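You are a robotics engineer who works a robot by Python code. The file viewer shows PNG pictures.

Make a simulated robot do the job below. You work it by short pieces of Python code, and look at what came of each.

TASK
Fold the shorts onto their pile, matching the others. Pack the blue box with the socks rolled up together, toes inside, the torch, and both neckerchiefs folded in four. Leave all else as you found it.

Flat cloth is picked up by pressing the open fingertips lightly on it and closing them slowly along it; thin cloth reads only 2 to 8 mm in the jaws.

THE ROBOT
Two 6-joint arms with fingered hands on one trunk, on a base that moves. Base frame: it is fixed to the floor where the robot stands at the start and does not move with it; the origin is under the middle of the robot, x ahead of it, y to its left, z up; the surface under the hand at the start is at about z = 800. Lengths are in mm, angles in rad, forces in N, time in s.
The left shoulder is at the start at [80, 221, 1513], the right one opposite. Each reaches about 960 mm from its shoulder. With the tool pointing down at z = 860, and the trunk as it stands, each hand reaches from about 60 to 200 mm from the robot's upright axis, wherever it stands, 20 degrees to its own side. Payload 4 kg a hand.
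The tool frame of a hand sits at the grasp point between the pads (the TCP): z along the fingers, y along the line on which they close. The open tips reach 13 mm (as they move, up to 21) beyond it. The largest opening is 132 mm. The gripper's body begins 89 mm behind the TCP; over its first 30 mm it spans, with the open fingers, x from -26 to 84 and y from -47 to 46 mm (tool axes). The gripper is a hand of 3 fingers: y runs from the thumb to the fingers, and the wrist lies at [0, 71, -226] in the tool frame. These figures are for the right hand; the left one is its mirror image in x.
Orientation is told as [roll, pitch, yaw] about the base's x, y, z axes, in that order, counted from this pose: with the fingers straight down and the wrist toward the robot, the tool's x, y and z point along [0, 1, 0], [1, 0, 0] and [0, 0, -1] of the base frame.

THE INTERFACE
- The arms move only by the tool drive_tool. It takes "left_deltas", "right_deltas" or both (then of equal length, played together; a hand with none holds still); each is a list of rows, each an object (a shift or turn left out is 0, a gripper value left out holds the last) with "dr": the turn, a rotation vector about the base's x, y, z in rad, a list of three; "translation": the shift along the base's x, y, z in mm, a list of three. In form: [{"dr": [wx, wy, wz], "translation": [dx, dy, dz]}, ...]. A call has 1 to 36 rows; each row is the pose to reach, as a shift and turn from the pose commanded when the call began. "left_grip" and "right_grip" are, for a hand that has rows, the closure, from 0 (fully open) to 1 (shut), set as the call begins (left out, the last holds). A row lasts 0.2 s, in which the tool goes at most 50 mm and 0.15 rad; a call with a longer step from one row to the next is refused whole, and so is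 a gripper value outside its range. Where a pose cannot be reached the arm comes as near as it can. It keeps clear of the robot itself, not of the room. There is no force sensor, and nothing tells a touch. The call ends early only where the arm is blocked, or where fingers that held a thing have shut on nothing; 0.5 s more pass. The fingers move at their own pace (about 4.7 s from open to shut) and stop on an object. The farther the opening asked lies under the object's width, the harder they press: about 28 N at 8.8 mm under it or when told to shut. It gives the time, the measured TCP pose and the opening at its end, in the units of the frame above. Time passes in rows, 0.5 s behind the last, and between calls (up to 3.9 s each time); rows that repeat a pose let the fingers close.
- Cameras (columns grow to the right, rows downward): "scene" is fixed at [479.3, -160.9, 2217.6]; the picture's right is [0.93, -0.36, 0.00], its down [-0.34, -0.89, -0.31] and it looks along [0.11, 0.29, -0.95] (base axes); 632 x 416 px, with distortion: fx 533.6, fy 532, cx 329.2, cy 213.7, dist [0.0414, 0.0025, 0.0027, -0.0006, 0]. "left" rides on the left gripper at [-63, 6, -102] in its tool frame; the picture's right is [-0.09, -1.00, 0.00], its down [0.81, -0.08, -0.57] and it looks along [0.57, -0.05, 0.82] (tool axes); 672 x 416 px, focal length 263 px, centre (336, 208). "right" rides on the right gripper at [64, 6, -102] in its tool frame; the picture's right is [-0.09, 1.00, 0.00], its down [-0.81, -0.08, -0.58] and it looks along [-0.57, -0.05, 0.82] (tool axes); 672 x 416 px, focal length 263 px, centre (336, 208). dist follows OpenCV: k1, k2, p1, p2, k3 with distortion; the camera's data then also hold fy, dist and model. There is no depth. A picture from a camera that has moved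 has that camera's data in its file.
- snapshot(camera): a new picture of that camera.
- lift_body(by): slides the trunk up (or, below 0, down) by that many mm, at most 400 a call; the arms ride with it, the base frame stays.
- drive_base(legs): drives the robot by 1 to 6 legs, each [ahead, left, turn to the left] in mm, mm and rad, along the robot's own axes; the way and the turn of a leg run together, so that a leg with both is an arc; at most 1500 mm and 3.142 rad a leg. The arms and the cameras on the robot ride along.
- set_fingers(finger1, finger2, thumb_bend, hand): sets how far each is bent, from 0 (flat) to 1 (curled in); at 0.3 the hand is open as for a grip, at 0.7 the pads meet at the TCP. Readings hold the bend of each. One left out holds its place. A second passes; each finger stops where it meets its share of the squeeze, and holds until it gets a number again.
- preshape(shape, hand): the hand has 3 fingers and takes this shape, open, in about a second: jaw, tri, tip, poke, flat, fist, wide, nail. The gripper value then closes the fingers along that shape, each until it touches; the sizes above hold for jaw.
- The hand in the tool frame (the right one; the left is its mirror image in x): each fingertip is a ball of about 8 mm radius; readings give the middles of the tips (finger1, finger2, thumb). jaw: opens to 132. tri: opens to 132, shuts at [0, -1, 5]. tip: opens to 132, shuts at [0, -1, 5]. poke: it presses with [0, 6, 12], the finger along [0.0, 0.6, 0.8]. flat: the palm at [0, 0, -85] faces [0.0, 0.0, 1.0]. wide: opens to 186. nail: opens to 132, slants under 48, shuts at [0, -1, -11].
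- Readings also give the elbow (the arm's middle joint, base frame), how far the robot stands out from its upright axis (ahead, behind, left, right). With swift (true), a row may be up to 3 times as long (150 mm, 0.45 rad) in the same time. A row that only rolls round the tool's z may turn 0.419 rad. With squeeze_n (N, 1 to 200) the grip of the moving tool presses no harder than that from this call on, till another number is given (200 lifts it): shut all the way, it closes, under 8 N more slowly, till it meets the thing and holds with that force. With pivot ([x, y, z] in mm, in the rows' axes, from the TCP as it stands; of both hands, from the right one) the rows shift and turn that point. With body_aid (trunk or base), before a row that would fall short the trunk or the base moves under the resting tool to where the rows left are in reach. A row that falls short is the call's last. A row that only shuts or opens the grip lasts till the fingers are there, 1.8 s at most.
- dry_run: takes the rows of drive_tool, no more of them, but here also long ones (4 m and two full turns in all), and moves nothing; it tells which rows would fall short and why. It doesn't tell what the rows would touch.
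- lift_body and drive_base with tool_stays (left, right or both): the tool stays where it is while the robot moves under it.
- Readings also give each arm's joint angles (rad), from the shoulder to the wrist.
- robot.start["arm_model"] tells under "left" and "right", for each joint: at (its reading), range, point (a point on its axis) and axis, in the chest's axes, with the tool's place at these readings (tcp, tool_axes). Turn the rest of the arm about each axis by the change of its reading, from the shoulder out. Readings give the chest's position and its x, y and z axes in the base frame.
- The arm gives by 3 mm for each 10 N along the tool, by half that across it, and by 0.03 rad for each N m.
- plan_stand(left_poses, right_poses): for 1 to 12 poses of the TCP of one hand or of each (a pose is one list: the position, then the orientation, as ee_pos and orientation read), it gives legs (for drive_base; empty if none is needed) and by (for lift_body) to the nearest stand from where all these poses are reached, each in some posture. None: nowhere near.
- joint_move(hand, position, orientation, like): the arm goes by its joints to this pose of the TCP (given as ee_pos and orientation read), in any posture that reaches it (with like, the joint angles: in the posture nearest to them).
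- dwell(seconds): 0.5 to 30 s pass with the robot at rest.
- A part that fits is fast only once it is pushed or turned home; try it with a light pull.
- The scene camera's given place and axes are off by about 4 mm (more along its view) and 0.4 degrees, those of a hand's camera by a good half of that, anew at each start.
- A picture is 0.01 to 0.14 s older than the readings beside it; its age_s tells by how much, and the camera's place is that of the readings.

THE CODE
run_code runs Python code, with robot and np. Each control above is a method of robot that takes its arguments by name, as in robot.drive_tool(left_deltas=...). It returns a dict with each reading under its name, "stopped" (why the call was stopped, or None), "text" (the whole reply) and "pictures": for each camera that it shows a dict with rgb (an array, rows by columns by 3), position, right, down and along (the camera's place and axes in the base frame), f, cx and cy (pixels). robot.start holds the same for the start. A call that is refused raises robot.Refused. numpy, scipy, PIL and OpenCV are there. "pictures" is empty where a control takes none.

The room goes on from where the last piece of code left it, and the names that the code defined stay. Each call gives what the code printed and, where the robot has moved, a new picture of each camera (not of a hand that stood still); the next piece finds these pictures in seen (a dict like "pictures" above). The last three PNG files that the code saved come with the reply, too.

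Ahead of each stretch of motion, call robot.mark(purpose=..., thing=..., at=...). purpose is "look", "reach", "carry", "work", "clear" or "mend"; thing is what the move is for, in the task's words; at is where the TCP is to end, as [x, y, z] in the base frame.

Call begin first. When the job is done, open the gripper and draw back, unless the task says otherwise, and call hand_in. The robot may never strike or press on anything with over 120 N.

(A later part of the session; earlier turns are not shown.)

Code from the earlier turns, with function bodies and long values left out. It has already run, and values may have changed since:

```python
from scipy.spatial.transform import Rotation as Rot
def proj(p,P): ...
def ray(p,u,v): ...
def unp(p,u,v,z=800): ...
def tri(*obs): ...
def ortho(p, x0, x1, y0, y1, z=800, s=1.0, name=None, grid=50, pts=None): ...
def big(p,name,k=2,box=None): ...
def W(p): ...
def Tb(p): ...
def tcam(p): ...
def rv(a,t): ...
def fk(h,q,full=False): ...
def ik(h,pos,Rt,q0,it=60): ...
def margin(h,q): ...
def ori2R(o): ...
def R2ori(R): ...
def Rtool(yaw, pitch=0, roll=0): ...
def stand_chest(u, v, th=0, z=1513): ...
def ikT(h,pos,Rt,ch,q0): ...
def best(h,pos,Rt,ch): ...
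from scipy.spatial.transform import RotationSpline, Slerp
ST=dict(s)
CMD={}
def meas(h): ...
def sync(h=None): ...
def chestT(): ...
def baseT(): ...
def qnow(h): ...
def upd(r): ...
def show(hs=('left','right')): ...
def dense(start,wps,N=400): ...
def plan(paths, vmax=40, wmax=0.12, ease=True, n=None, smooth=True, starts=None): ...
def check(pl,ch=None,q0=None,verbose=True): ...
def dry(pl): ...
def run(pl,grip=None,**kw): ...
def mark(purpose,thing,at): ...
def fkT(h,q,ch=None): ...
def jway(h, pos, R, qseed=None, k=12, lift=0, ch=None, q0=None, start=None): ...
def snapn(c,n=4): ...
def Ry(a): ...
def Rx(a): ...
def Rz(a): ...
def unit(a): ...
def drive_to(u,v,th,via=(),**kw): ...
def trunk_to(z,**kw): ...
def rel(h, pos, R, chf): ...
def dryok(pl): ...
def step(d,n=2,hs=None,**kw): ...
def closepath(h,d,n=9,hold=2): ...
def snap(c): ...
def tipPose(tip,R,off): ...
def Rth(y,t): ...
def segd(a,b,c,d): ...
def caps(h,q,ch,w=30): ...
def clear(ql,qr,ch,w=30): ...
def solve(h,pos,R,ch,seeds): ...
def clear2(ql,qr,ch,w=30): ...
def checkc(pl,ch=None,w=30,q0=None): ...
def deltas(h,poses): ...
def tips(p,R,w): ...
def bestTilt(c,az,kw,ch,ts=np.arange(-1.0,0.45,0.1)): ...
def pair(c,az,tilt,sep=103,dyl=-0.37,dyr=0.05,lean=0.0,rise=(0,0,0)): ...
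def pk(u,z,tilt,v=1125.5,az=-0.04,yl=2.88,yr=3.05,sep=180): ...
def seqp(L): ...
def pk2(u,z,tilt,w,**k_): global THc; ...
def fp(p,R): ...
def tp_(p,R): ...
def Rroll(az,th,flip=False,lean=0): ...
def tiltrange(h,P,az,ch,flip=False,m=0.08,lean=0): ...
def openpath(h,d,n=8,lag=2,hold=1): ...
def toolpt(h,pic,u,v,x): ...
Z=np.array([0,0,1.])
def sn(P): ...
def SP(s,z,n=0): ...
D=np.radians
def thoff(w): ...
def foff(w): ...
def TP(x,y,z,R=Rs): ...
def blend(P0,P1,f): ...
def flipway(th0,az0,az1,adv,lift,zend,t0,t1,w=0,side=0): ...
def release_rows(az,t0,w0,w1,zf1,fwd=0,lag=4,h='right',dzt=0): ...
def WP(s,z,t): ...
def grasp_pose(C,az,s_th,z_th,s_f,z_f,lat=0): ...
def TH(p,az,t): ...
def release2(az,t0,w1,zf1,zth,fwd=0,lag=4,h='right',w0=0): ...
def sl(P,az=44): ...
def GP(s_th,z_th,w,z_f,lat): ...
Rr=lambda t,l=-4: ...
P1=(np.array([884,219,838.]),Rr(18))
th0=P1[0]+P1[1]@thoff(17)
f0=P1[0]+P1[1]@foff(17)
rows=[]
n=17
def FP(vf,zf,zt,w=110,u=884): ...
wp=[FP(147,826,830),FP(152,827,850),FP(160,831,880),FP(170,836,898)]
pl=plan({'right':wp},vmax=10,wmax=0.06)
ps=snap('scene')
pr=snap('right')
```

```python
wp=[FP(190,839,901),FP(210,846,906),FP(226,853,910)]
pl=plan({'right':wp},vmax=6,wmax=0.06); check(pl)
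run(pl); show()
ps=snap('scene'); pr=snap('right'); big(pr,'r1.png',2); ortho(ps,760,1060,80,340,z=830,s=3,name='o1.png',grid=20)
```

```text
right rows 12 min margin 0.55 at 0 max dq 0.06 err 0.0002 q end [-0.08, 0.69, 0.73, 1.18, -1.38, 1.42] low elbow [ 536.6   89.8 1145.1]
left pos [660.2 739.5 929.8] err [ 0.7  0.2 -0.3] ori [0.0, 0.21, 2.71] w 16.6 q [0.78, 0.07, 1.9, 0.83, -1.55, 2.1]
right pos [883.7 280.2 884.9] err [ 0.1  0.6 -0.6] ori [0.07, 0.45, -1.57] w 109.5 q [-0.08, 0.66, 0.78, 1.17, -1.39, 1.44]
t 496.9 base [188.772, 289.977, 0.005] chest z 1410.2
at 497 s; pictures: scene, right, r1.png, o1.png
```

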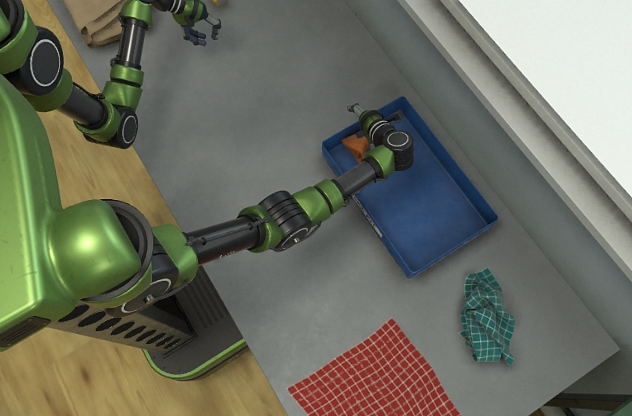

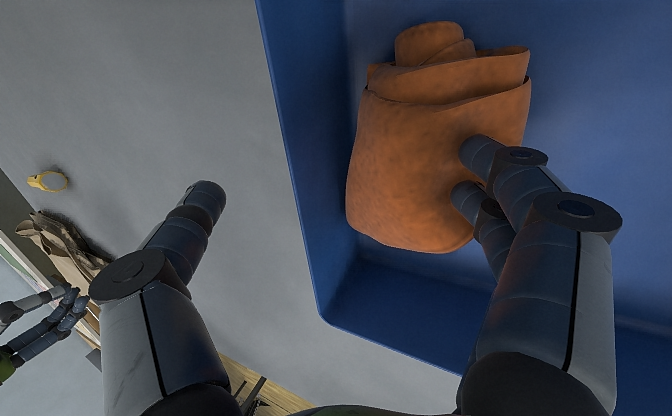

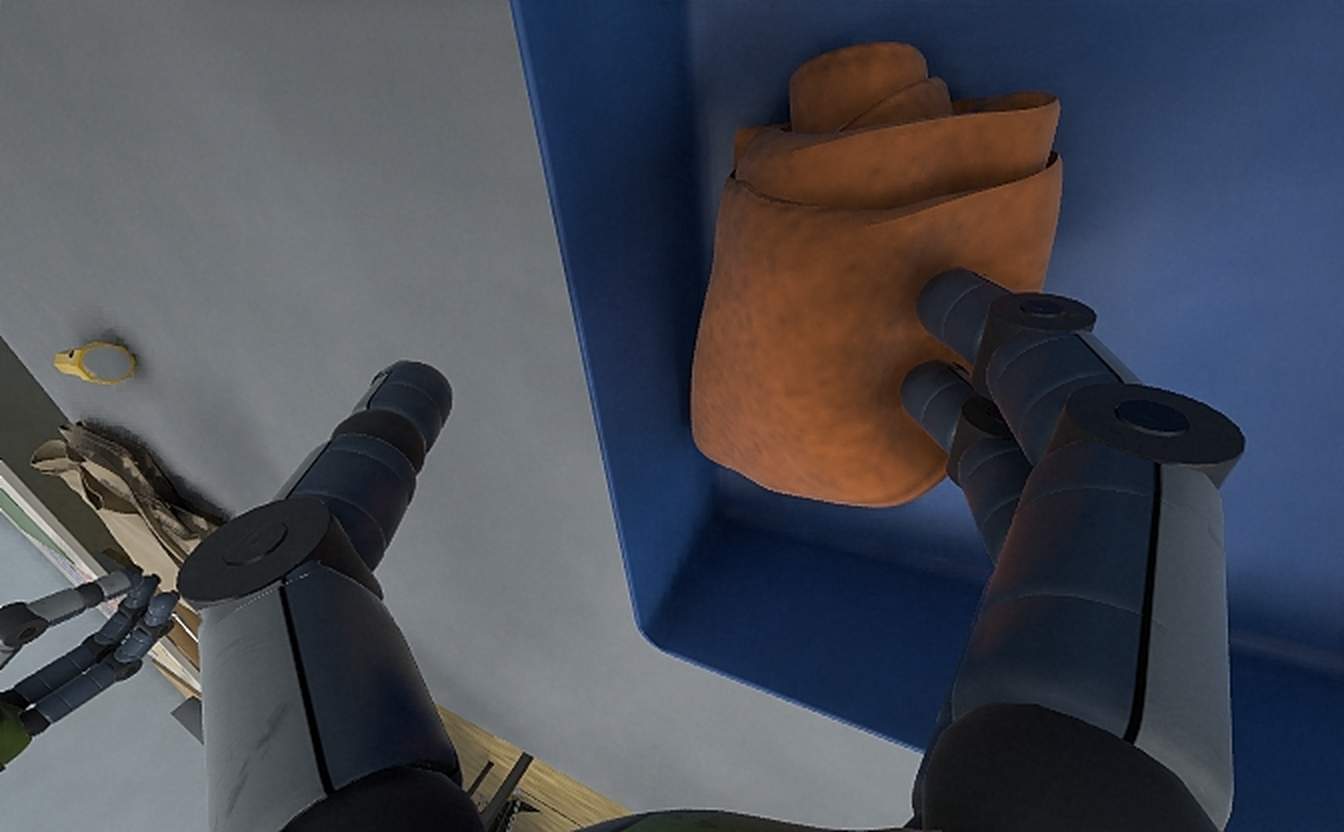

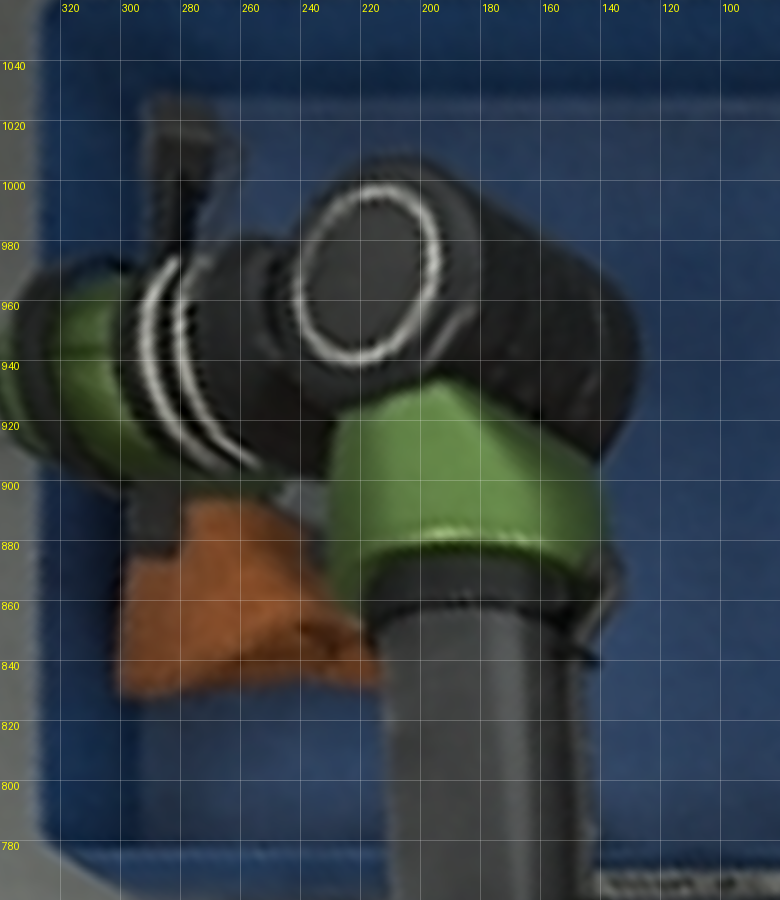

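```python
T0=np.array([760,988,819.])
for b in [(189,290),(189,400),(189,480),(189,560)]:
    ch=stand_chest(*b,0,1410)
    print(b,{(t,l):round(best('left',T0,Rroll(D(14.4),D(t),lean=D(l)),ch)[0],2) for t in (0,-10,-20) for l in (0,12,25)})
print(Rroll(D(14.4),0,lean=D(12))[:,2])
for b in [(189,290),(189,100),(189,0),(189,-100)]:
    ch=stand_chest(*b,0,1410)
    print(b,{(t,l):round(best('left',np.array([870,120,823.]),Rroll(D(-90),D(t),lean=D(l)),ch)[0],2) for t in (0,-10,-20) for l in (0,12,25)})
```

```text
(189, 290) {(0, 0): 0.18, (0, 12): 0.61, (0, 25): 0.44, (-10, 0): 0.63, (-10, 12): 0.74, (-10, 25): 0.53, (-20, 0): 0.75, (-20, 12): 0.9, (-20, 25): 0.75}
(189, 400) {(0, 0): 0.43, (0, 12): 0.34, (0, 25): 0.2, (-10, 0): 0.55, (-10, 12): 0.42, (-10, 25): 0.19, (-20, 0): 0.75, (-20, 12): 0.57, (-20, 25): 0.17}
(189, 480) {(0, 0): 0.25, (0, 12): 0.16, (0, 25): 0.02, (-10, 0): 0.35, (-10, 12): 0.19, (-10, 25): -0.06, (-20, 0): 0.52, (-20, 12): 0.25, (-20, 25): -0.08}
(189, 560) {(0, 0): 0.07, (0, 12): -0.03, (0, 25): -0.12, (-10, 0): 0.12, (-10, 12): -0.06, (-10, 25): 0.01, (-20, 0): 0.24, (-20, 12): -0.11, (-20, 25): 0.23}
[-0.1  0.2 -1. ]
(189, 290) {(0, 0): -9, (0, 12): -9, (0, 25): 0.55, (-10, 0): -9, (-10, 12): -9, (-10, 25): 0.64, (-20, 0): -9, (-20, 12): -9, (-20, 25): 0.63}
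(189, 100) {(0, 0): 0.51, (0, 12): 0.81, (0, 25): 0.96, (-10, 0): 0.47, (-10, 12): 0.8, (-10, 25): 0.96, (-20, 0): 0.18, (-20, 12): 0.78, (-20, 25): 0.94}
(189, 0) {(0, 0): 0.6, (0, 12): 0.67, (0, 25): 0.82, (-10, 0): 0.57, (-10, 12): 0.65, (-10, 25): 0.8, (-20, 0): 0.27, (-20, 12): 0.62, (-20, 25): 0.76}
(189, -100) {(0, 0): 0.51, (0, 12): 0.56, (0, 25): 0.69, (-10, 0): 0.43, (-10, 12): 0.53, (-10, 25): 0.65, (-20, 0): -9, (-20, 12): 0.49, (-20, 25): 0.6}
at 497 s; pictures: none, as the robot has not moved
```

```python
p,R=CMD['right']; pL,RL=CMD['left']
Rt=Rroll(D(14.4),D(-10))
wr=[(p+np.array([0,-6,35.]),R),(np.array([850,230,985.]),Rroll(D(80),D(-15),lean=D(-3))),(np.array([690,110,1010.]),Rroll(D(48),0))]
wl=[(pL+np.array([10,30,3.]),blend(RL,Rt,0.12) if False else Slerp([0,1],Rot.from_matrix([RL,Rt]))(0.12).as_matrix()),(np.array([705,875,930.]),Slerp([0,1],Rot.from_matrix([RL,Rt]))(0.6).as_matrix()),(np.array([746,984,900.]),Rt)]
pl=plan({'right':wr,'left':wl},vmax=32,wmax=0.1); check(pl); checkc(pl)
mark('reach','torch',[760,988,819])
run(pl,grip={'left':1-66/132,'right':1-46/132}); show()
ps=snap('scene'); pf=snap('left'); big(pf,'l1.png',2); ortho(ps,760,1060,80,340,z=830,s=3,name='o1.png',grid=20)
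ortho(pf,660,860,880,1110,z=818,s=4,name='o2.png',grid=20)
```

```text
right rows 14 min margin 0.26 at 13 max dq 0.16 err 0.0001 q end [0.03, 0.13, 2.14, 0.52, -1.75, 2.51] low elbow [ 357.    65.8 1043.9]
left rows 14 min margin 0.47 at 0 max dq 0.08 err 0.0002 q end [0.88, 0.58, 1.08, 0.57, -0.97, 2.36] low elbow [ 321.3  561.8 1040.7]
clear (331, 'upper', 'upper', 0)
left pos [746.5 984.4 899.4] err [ 0.5  0.4 -0.6] ori [0.0, 0.17, -2.89] w 65.5 q [0.88, 0.57, 1.1, 0.57, -0.98, 2.37]
right pos [ 690.   111.  1010.1] err [0.  1.  0.1] ori [-0.0, 0.0, -2.3] w 46.5 q [0.03, 0.12, 2.15, 0.53, -1.75, 2.51]
t 500.6 base [188.772, 289.977, 0.005] chest z 1410.3
at 501 s; pictures: scene, right, left, l1.png, o1.png, o2.png
```

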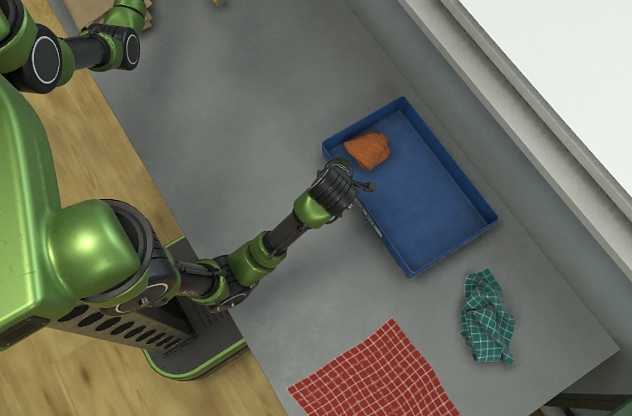

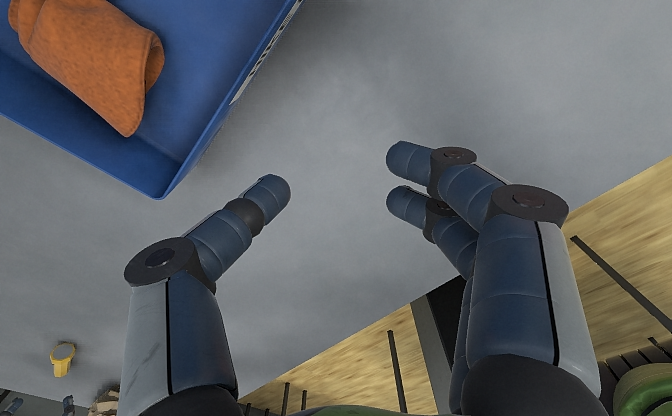

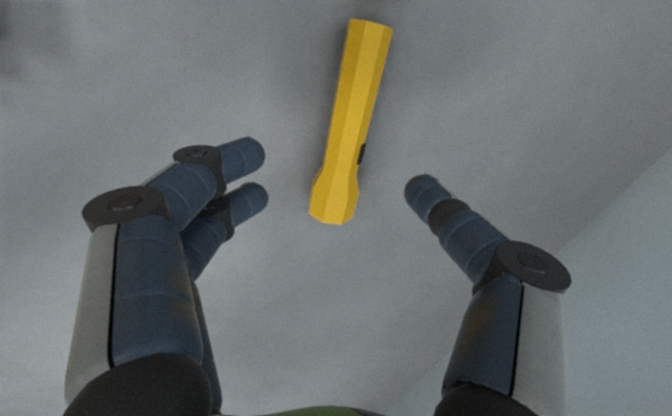

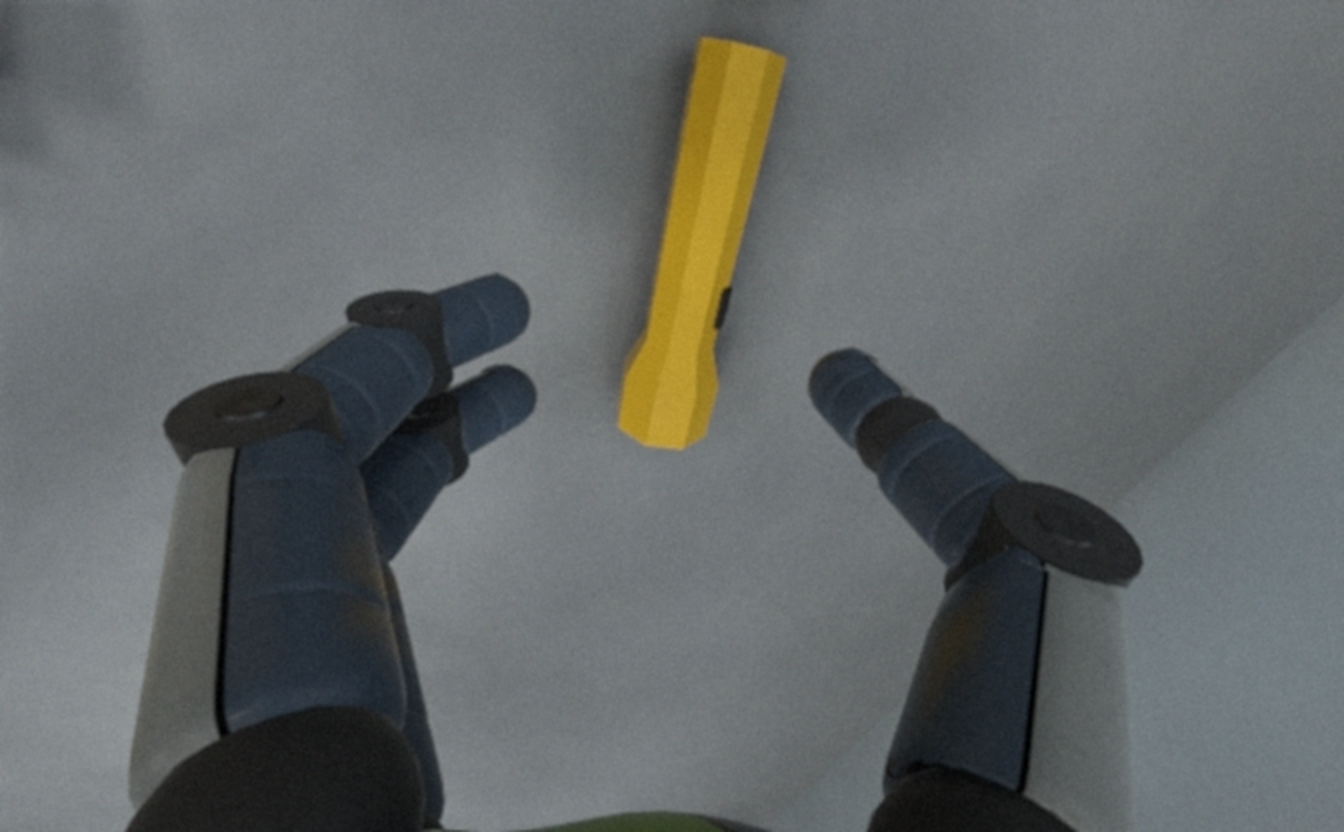

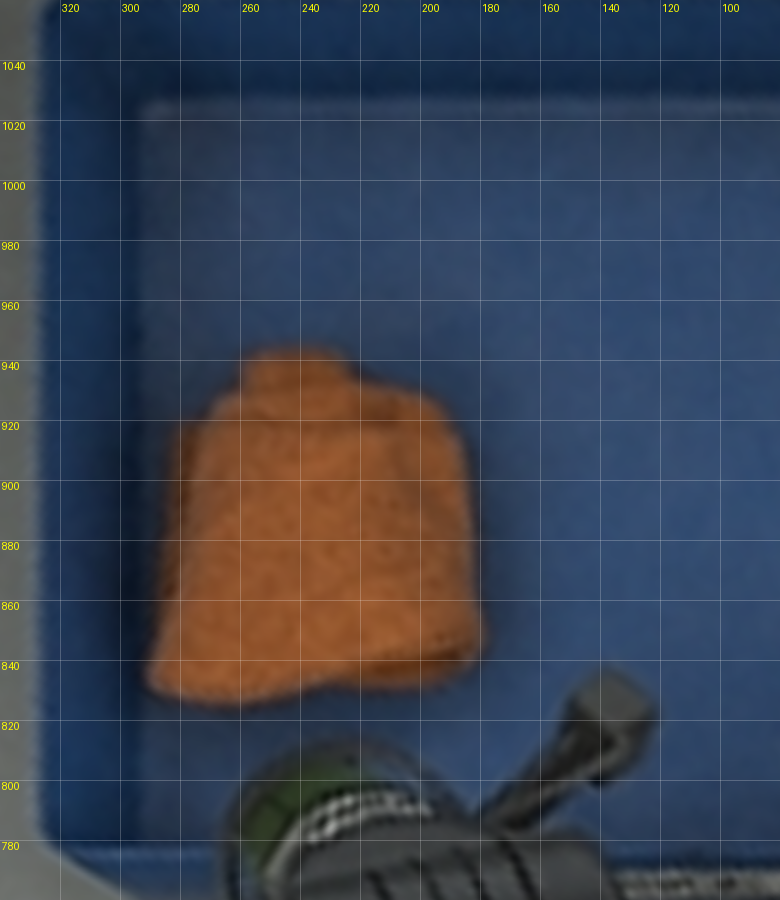

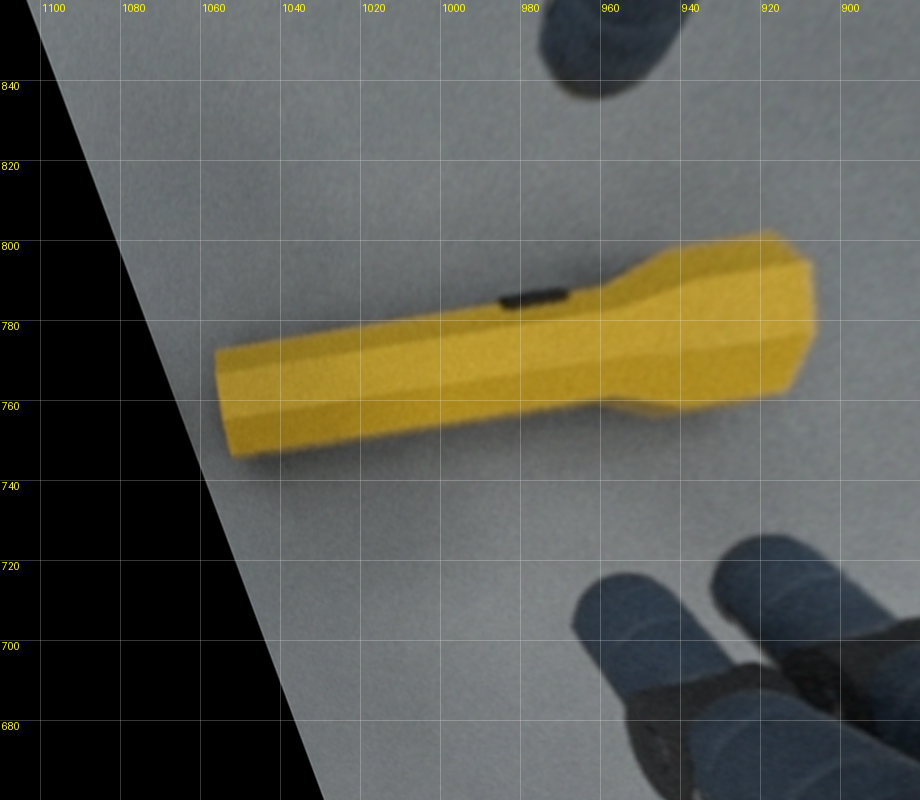

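```python
Rg=Rroll(D(9.6),D(-4)); G=np.array([768.,1001,820])
pl=plan({'left':[(G+np.array([-3,-1,35.]),Rg),(G,Rg)]},vmax=20); check(pl)
run(pl,grip={'left':1-56/132})
run({'left':[(G,Rg)]*7},grip={'left':1-19/132}); show()
pf=snap('left'); big(pf,'l1.png',2)
```

```text
left rows 6 min margin 0.25 at 4 max dq 0.28 err 0.0434 q end [0.85, 0.81, 0.48, 0.65, -0.76, 2.11] low elbow [ 426.5  699.  1124.7]
left pos [ 767.3 1001.4  832.8] err [-0.7  0.4 12.8] ori [0.0, 0.07, -2.97] w 19.2 q [0.86, 0.96, 0.21, 0.77, -0.69, 1.96]
right pos [ 690.3  110.5 1009.4] err [ 0.3  0.5 -0.6] ori [-0.0, 0.0, -2.3] w 46.5 q [0.04, 0.13, 2.15, 0.53, -1.76, 2.51]
t 505.0 base [188.772, 289.977, 0.005] chest z 1408.9
at 505 s; pictures: scene, left, l1.png
```

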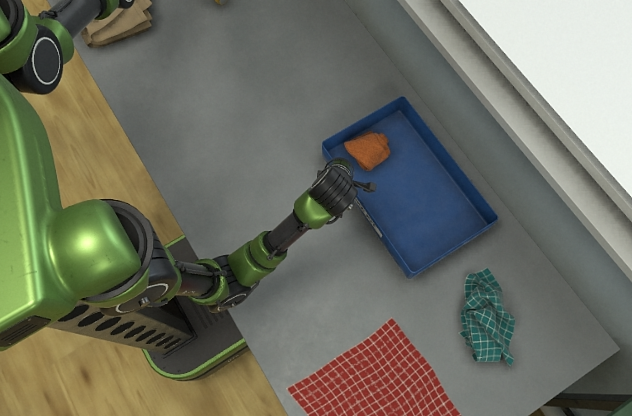

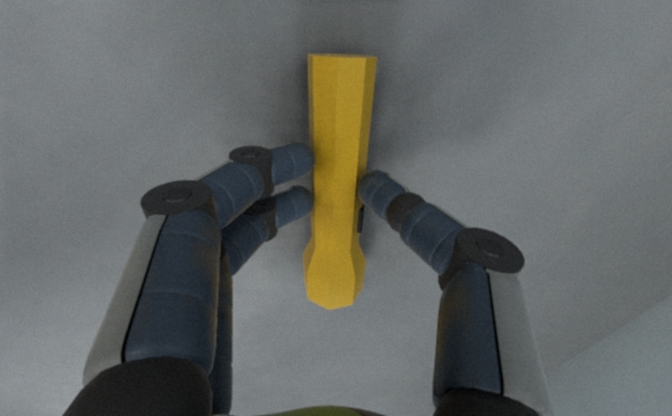

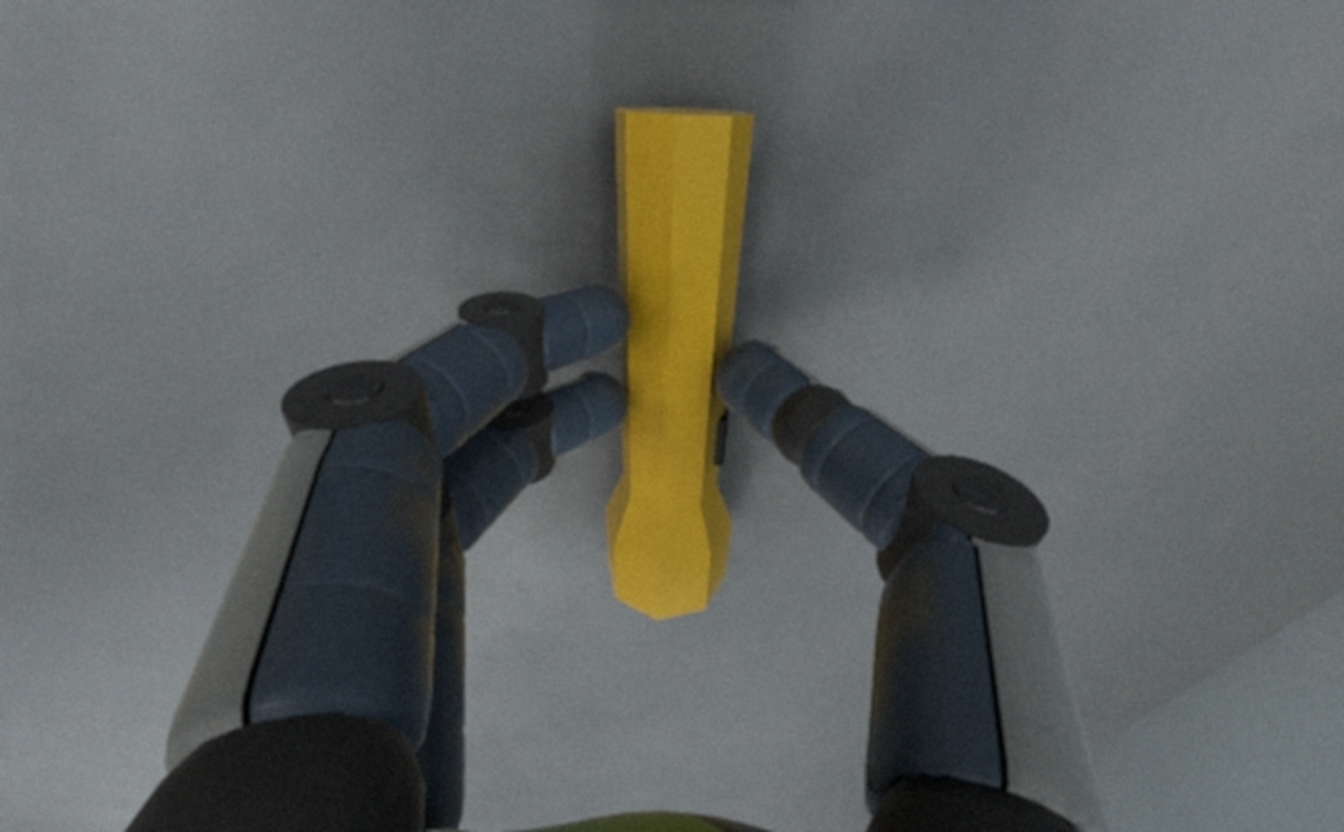

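```python
snap('scene'); sync('left')
for t,l in [(-8,4),(-10,0),(-10,4),(-12,3),(-8,7)]:
    Rg=Rroll(D(9.6),D(t),lean=D(l)); print(t,l,best('left',np.array([768.,1001,821]),Rg,chestT()),[np.round(x,1).tolist() for x in tips(np.array([768.,1001,821]),Rg,28)])
```

```text
-8 4 (0.4320217828121046, array([ 0.8,  0.8,  0.5,  0.8, -0.7,  2. ])) [[749.8, 986.2, 811.9], [745.6, 1009.7, 813.6], [790.7, 1005.1, 819.9]]
-10 0 (0.254955446706058, array([ 0.9,  0.9,  0.3,  0.9, -0.7,  1.8])) [[750.0, 985.8, 812.0], [746.0, 1009.5, 812.0], [790.8, 1004.9, 820.7]]
-10 4 (0.48926964712818155, array([ 0.9,  0.8,  0.5,  0.8, -0.7,  2. ])) [[750.1, 986.2, 811.2], [745.8, 1009.8, 812.9], [790.7, 1005.1, 820.7]]
-12 3 (0.5001568769421322, array([ 0.9,  0.7,  0.5,  0.9, -0.7,  1.9])) [[750.4, 986.2, 810.7], [746.2, 1009.7, 812.0], [790.7, 1005.1, 821.5]]
-8 7 (0.533723252498947, array([ 0.8,  0.7,  0.6,  0.7, -0.7,  2. ])) [[749.8, 986.5, 811.4], [745.4, 1009.9, 814.2], [790.7, 1005.4, 819.9]]
at 505 s; pictures: none, as the robot has not moved
```

```python
Rg=Rroll(D(9.6),D(-9),lean=D(5)); G=np.array([768.,1001,821])
p,R=CMD['left']
sl_=Slerp([0,1],Rot.from_matrix([R,Rg]))
rows=[(p+np.array([0,0,1.]),sl_(f).as_matrix()) for f in (0.25,0.5,0.75)]+[(p+(G-p)*f,Rg) for f in (0.3,0.7,1.0)]
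check({'left':rows},q0={'left':np.array([0.86,0.9,0.35,0.77,-0.69,1.96])}); print(dryok({'left':rows}))
mark('mend','torch',G)
run({'left':rows},grip={'left':1-42/132}); show()
if abs(meas('left')[0][2]-821)<3:
    run({'left':[(G,Rg)]*4},grip={'left':1-18/132}); show()
pf=snap('left'); big(pf,'l1.png',2)
```

```text
left rows 6 min margin 0.33 at 0 max dq 0.13 err 0.0001 q end [0.85, 0.76, 0.53, 0.75, -0.67, 1.98] low elbow [ 453.4  721.  1156.3]
True
left pos [ 767.5 1000.   821.4] err [-0.5 -1.   0.4] ori [-0.09, 0.16, -2.97] w 42.1 q [0.85, 0.72, 0.61, 0.72, -0.7, 2.02]
right pos [ 690.3  110.5 1009.4] err [ 0.3  0.5 -0.6] ori [-0.0, 0.0, -2.3] w 46.5 q [0.04, 0.12, 2.15, 0.53, -1.75, 2.51]
t 507.0 base [188.772, 289.977, 0.005] chest z 1409.7
left pos [ 767.5 1000.4  822. ] err [-0.5 -0.6  1. ] ori [-0.09, 0.16, -2.97] w 27.9 q [0.85, 0.72, 0.61, 0.72, -0.7, 2.02]
right pos [ 690.4  110.5 1009.4] err [ 0.4  0.5 -0.6] ori [-0.0, 0.0, -2.3] w 46.5 q [0.04, 0.12, 2.15, 0.53, -1.75, 2.51]
t 508.4 base [188.772, 289.977, 0.005] chest z 1409.6
at 508 s; pictures: scene, left, l1.png
```

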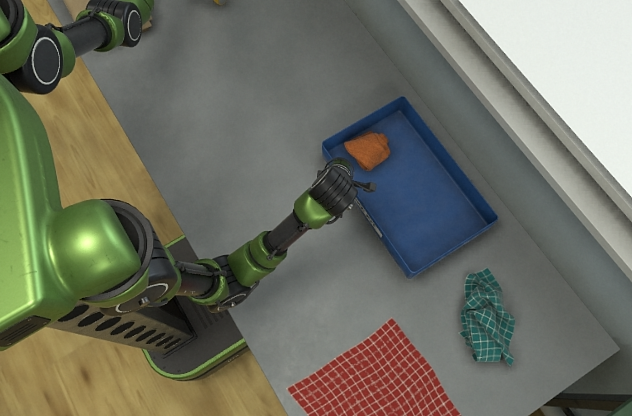

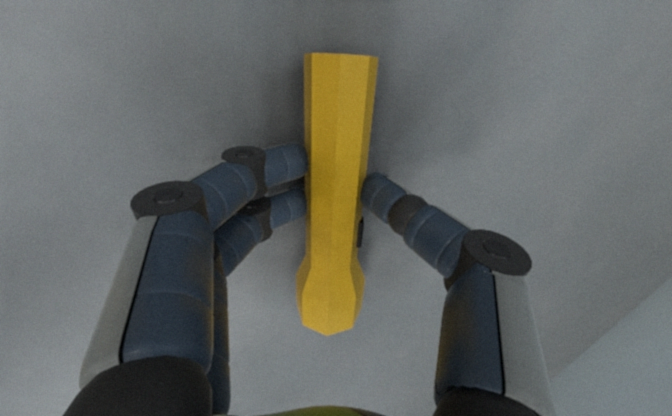

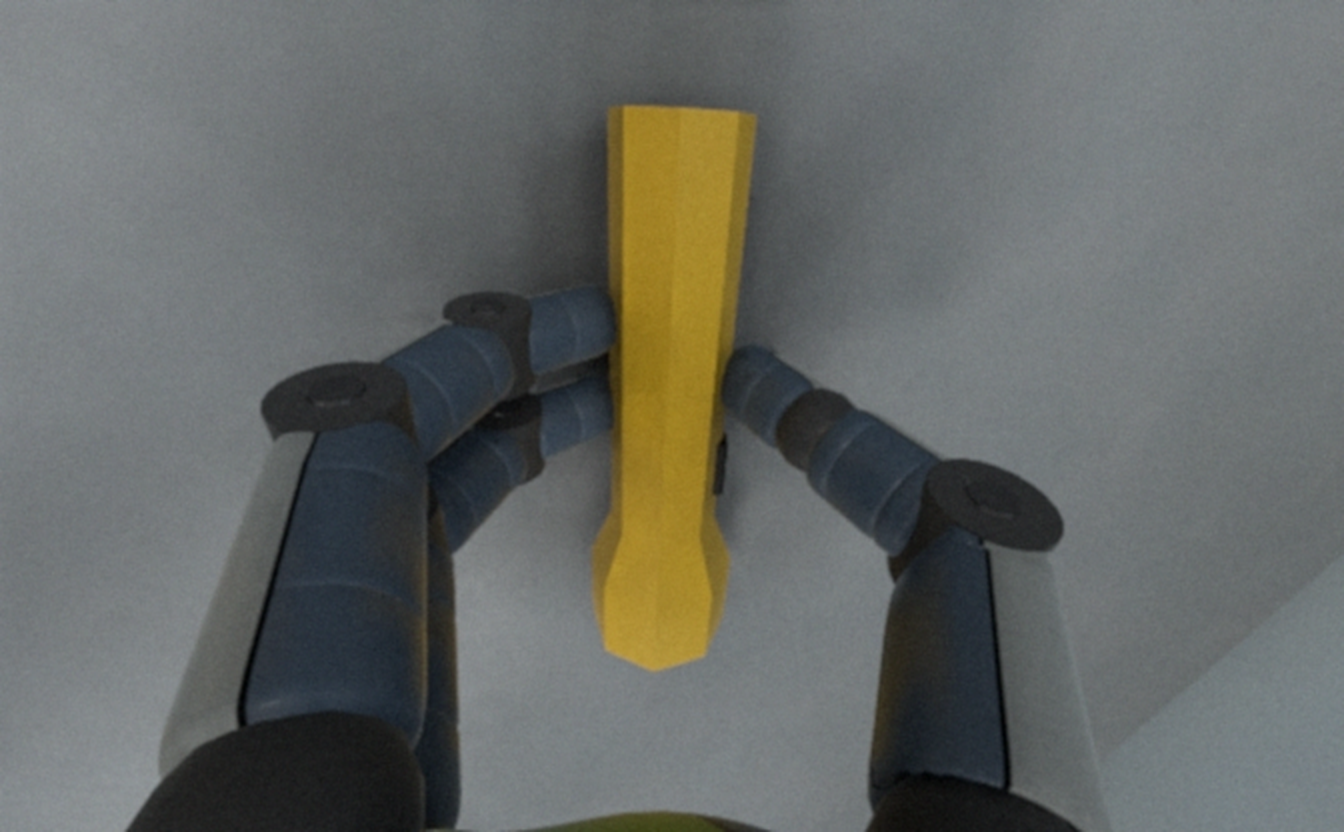

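```python
chf=stand_chest(189,-60,0,1410)
Rp=Rroll(D(-90),D(-5),lean=D(5)); PP=np.array([895,112,826.])
print(best('left',PP,Rp,chf)[0],best('left',PP+Z*110,Rp,chf)[0])
pre=rel('left',PP+Z*115,Rp,chf); print(pre[0])
p,R=CMD['left']
pl=plan({'left':[(p+np.array([-4,-6,40.]),R),(np.array([790,860,925.]),Rroll(D(-12),D(-8),lean=D(5))),(np.array([860,620,941.]),Rroll(D(-62),D(-6),lean=D(5))),pre]},vmax=40,wmax=0.11)
check(pl); checkc(pl)
if dryok(pl):
    mark('carry','torch',PP)
    run(pl); show()
    if ST['left_gripper_width']>24:
        drive_to(189,-60,0); ps=snap('scene'); sync(); show()
pf=snap('left'); big(pf,'l1.png',2)
```

```text
0.5722802511618579 0.34625368333406015
[892.3 462.4 941.3]
left rows 19 min margin 0.34 at 18 max dq 0.20 err 0.0001 q end [0.07, 0.66, 1.08, 0.79, -1.67, 1.59] low elbow [ 431.2  623.4 1088.7]
clear (296, 'th1', 'th1', 18)
left pos [891.5 460.5 943.1] err [-0.9 -1.9  1.8] ori [-0.09, 0.09, 1.58] w 27.7 q [0.07, 0.64, 1.13, 0.8, -1.68, 1.61]
right pos [ 690.2  109.6 1009.3] err [ 0.2 -0.4 -0.7] ori [-0.01, 0.0, -2.3] w 46.5 q [0.04, 0.12, 2.16, 0.53, -1.75, 2.51]
t 512.8 base [188.772, 289.977, 0.005] chest z 1409.7
left pos [891.9 108.1 943.7] err [0. 0. 0.] ori [-0.09, 0.09, 1.57] w 27.7 q [0.07, 0.64, 1.13, 0.8, -1.69, 1.61]
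right pos [ 689.6 -242.1 1009. ] err [0. 0. 0.] ori [-0.0, 0.0, -2.31] w 46.5 q [0.04, 0.12, 2.15, 0.53, -1.75, 2.51]
t 515.6 base [190.542, -62.195, -0.001] chest z 1409.7
at 516 s; pictures: scene, right, left, l1.png
```

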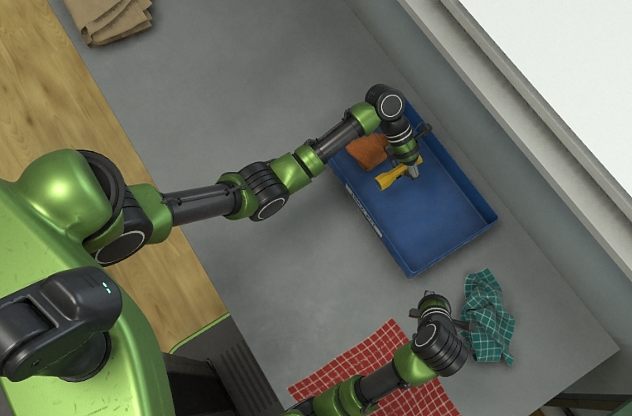

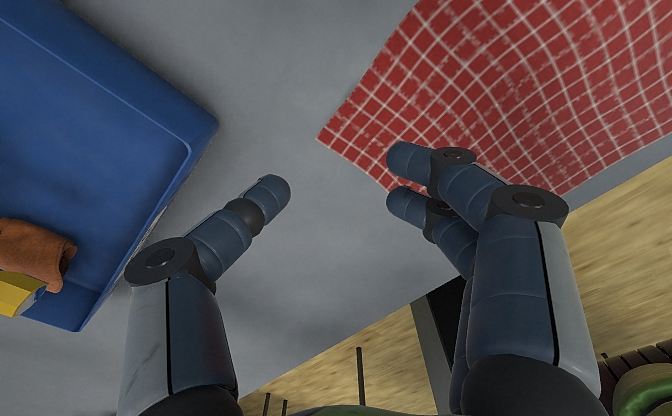

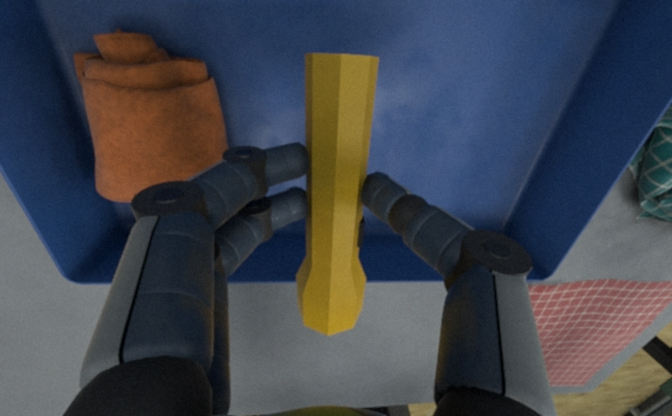

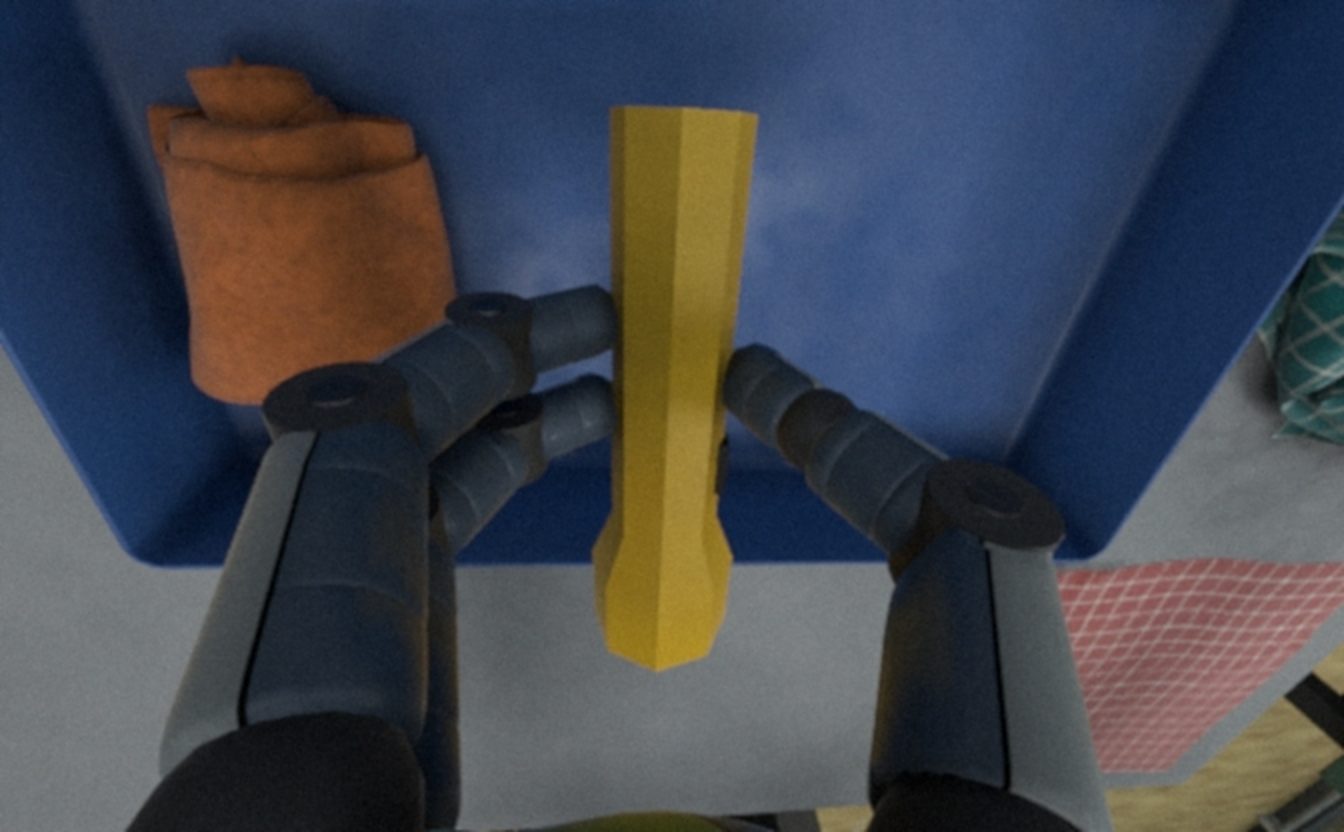

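```python
PP=np.array([895,112,825.])
pl=plan({'left':[(PP+Z*12,Rp)]},vmax=28); pl['left']+=[(PP+Z*5,Rp),(PP+Z*1,Rp),(PP,Rp)]
check(pl); run(pl); show()
mark('clear','torch',PP+Z*120)
run({'left':[(PP,Rp)]*3},grip={'left':1-48/132}); show()
pf=snap('left'); big(pf,'l1.png',2)
```

```text
left rows 9 min margin 0.35 at 0 max dq 0.10 err 0.0001 q end [0.07, 0.76, 0.57, 0.81, -1.38, 1.29] low elbow [ 528.6  176.2 1136.9]
left pos [895.1 113.1 824.9] err [ 0.1  1.1 -0.1] ori [-0.09, 0.09, 1.57] w 27.0 q [0.08, 0.72, 0.64, 0.81, -1.4, 1.31]
right pos [ 689.5 -241.4 1009.2] err [-0.2  0.7  0.2] ori [-0.0, 0.0, -2.31] w 46.5 q [0.04, 0.12, 2.15, 0.53, -1.75, 2.51]
t 518.3 base [190.542, -62.195, -0.001] chest z 1409.7
left pos [894.8 113.8 823.7] err [-0.2  1.8 -1.3] ori [-0.09, 0.09, 1.57] w 47.1 q [0.08, 0.72, 0.64, 0.81, -1.4, 1.31]
right pos [ 689.6 -241.2 1009.2] err [-0.   0.9  0.2] ori [-0.0, 0.0, -2.31] w 46.5 q [0.04, 0.12, 2.15, 0.53, -1.75, 2.51]
t 519.9 base [190.542, -62.195, -0.001] chest z 1409.7
at 520 s; pictures: scene, left, l1.png
```

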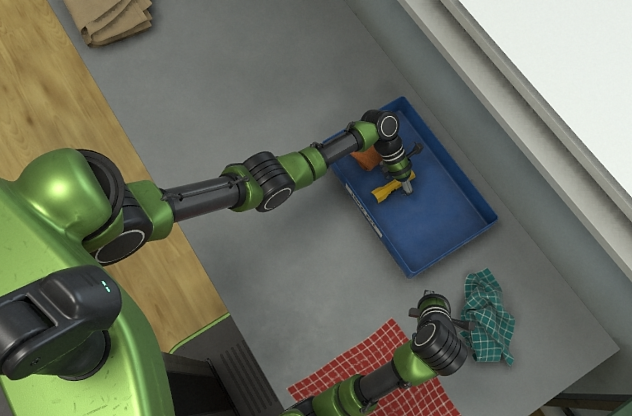

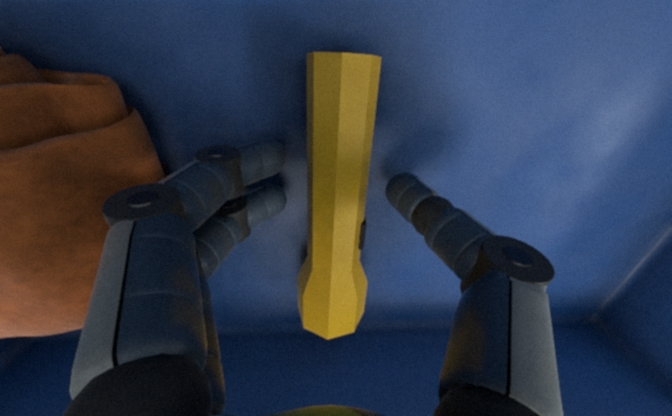

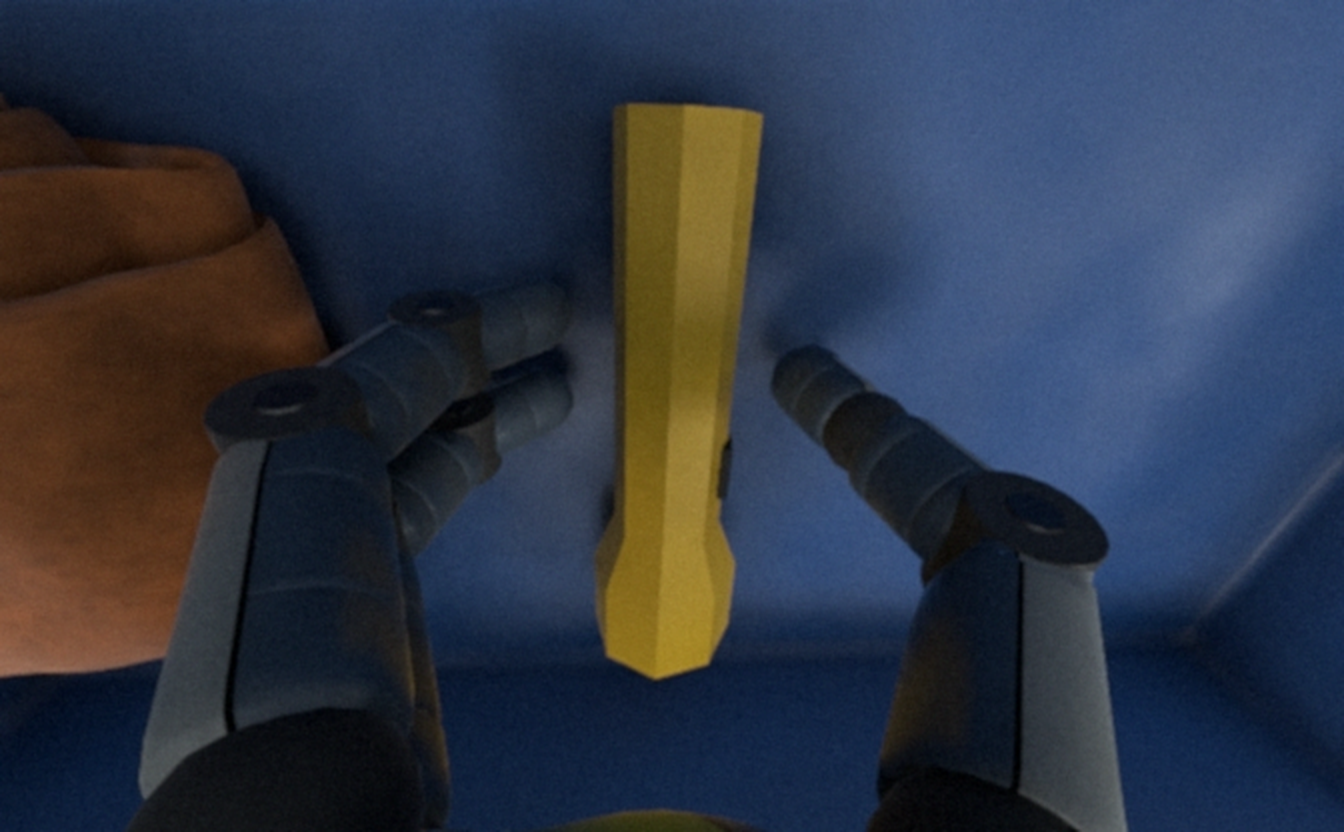

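```python
Ry=lambda a: Rot.from_rotvec(np.array([0,D(a),0])).as_matrix()
print((Ry(40)@Rroll(D(35),0))[:,2])
def ev(b,z,items):
    ch=stand_chest(*b,z); return [round(best(h,np.array(p,float),R,ch)[0],2) for h,p,R in items]
g=[('left',(372,-215,812),Rroll(D(-42),0)),('right',(385,-487,812),Rroll(D(42),0))]
for b in [(35,-347,0),(0,-347,0),(-30,-347,0),(-30,-200,-0.2),(20,-180,-0.25)]:
    for z in (1410,1450,1490): print('grasp',b,z,ev(b,z,g))
for tl in (30,40):
  r_=[('left',(647,-218,818),Ry(tl)@Rroll(D(-42),0)),('right',(654,-476,818),Ry(tl)@Rroll(D(42),0))]
  for b in [(35,-347,0),(130,-180,-0.2),(180,-180,-0.2),(130,-347,0)]:
    print('rel',tl,b,[(z,ev(b,z,r_)) for z in (1300,1360,1410)])
```

```text
[-0.6  0.  -0.8]
grasp (35, -347, 0) 1410 [0.47, 0.49]
grasp (35, -347, 0) 1450 [0.54, 0.6]
grasp (35, -347, 0) 1490 [0.6, 0.66]
grasp (0, -347, 0) 1410 [0.51, 0.55]
grasp (0, -347, 0) 1450 [0.56, 0.6]
grasp (0, -347, 0) 1490 [0.62, 0.67]
grasp (-30, -347, 0) 1410 [0.52, 0.55]
grasp (-30, -347, 0) 1450 [0.57, 0.61]
grasp (-30, -347, 0) 1490 [0.63, 0.67]
grasp (-30, -200, -0.2) 1410 [-0.03, 0.67]
grasp (-30, -200, -0.2) 1450 [-0.02, 0.76]
grasp (-30, -200, -0.2) 1490 [-0.01, 0.86]
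grasp (20, -180, -0.25) 1410 [-0.01, 0.62]
grasp (20, -180, -0.25) 1450 [-0.0, 0.71]
grasp (20, -180, -0.25) 1490 [0.01, 0.8]
rel 30 (35, -347, 0) [(1300, [0.34, 0.35]), (1360, [0.42, 0.43]), (1410, [0.5, 0.52])]
rel 30 (130, -180, -0.2) [(1300, [-0.02, 0.17]), (1360, [0.05, 0.32]), (1410, [0.1, 0.47])]
rel 30 (180, -180, -0.2) [(1300, [-0.07, 0.09]), (1360, [-0.01, 0.23]), (1410, [0.04, 0.37])]
rel 30 (130, -347, 0) [(1300, [0.2, 0.21]), (1360, [0.32, 0.33]), (1410, [0.39, 0.39])]
rel 40 (35, -347, 0) [(1300, [0.34, 0.36]), (1360, [0.35, -9]), (1410, [-9, -9])]
rel 40 (130, -180, -0.2) [(1300, [-0.04, 0.13]), (1360, [0.04, 0.31]), (1410, [0.11, 0.45])]
rel 40 (180, -180, -0.2) [(1300, [-0.1, 0.03]), (1360, [-0.03, 0.18]), (1410, [0.04, 0.33])]
rel 40 (130, -347, 0) [(1300, [0.13, 0.14]), (1360, [0.28, 0.29]), (1410, [0.37, 0.38])]
at 520 s; pictures: none, as the robot has not moved
```

```python
for z in (1340,1370,1410):
    print(z,'grasp',ev((15,-347,0),z,g),[(tl,ev((15,-347,0),z,[('left',(647,-218,818),Ry(tl)@Rroll(D(-42),0)),('right',(654,-476,818),Ry(tl)@Rroll(D(42),0))])) for tl in (25,30,35,40,45)],
      'pre',ev((15,-347,0),z,[('left',(372,-215,880),Rroll(D(-42),0)),('right',(385,-487,880),Rroll(D(42),0))]),
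      'mid',ev((15,-347,0),z,[('left',(510,-215,930),Ry(18)@Rroll(D(-42),0)),('right',(520,-487,930),Ry(18)@Rroll(D(42),0))]))
ps=snap('scene'); ortho(ps,300,1120,-600,330,z=803,s=1.3,name='o1.png',grid=50)
```

```text
1340 grasp [0.31, 0.33] [(25, [0.42, 0.43]), (30, [0.42, 0.44]), (35, [0.44, 0.46]), (40, [-9, -9]), (45, [-9, -9])] pre [0.14, 0.17] mid [0.12, 0.12]
1370 grasp [0.39, 0.41] [(25, [0.46, 0.48]), (30, [0.47, 0.49]), (35, [0.24, -9]), (40, [-9, -9]), (45, [-9, -9])] pre [0.21, 0.24] mid [0.19, 0.19]
1410 grasp [0.5, 0.53] [(25, [0.53, 0.55]), (30, [0.26, -9]), (35, [-9, -9]), (40, [-9, -9]), (45, [-9, -9])] pre [0.32, 0.34] mid [0.3, 0.29]
at 520 s; pictures: o1.png
```

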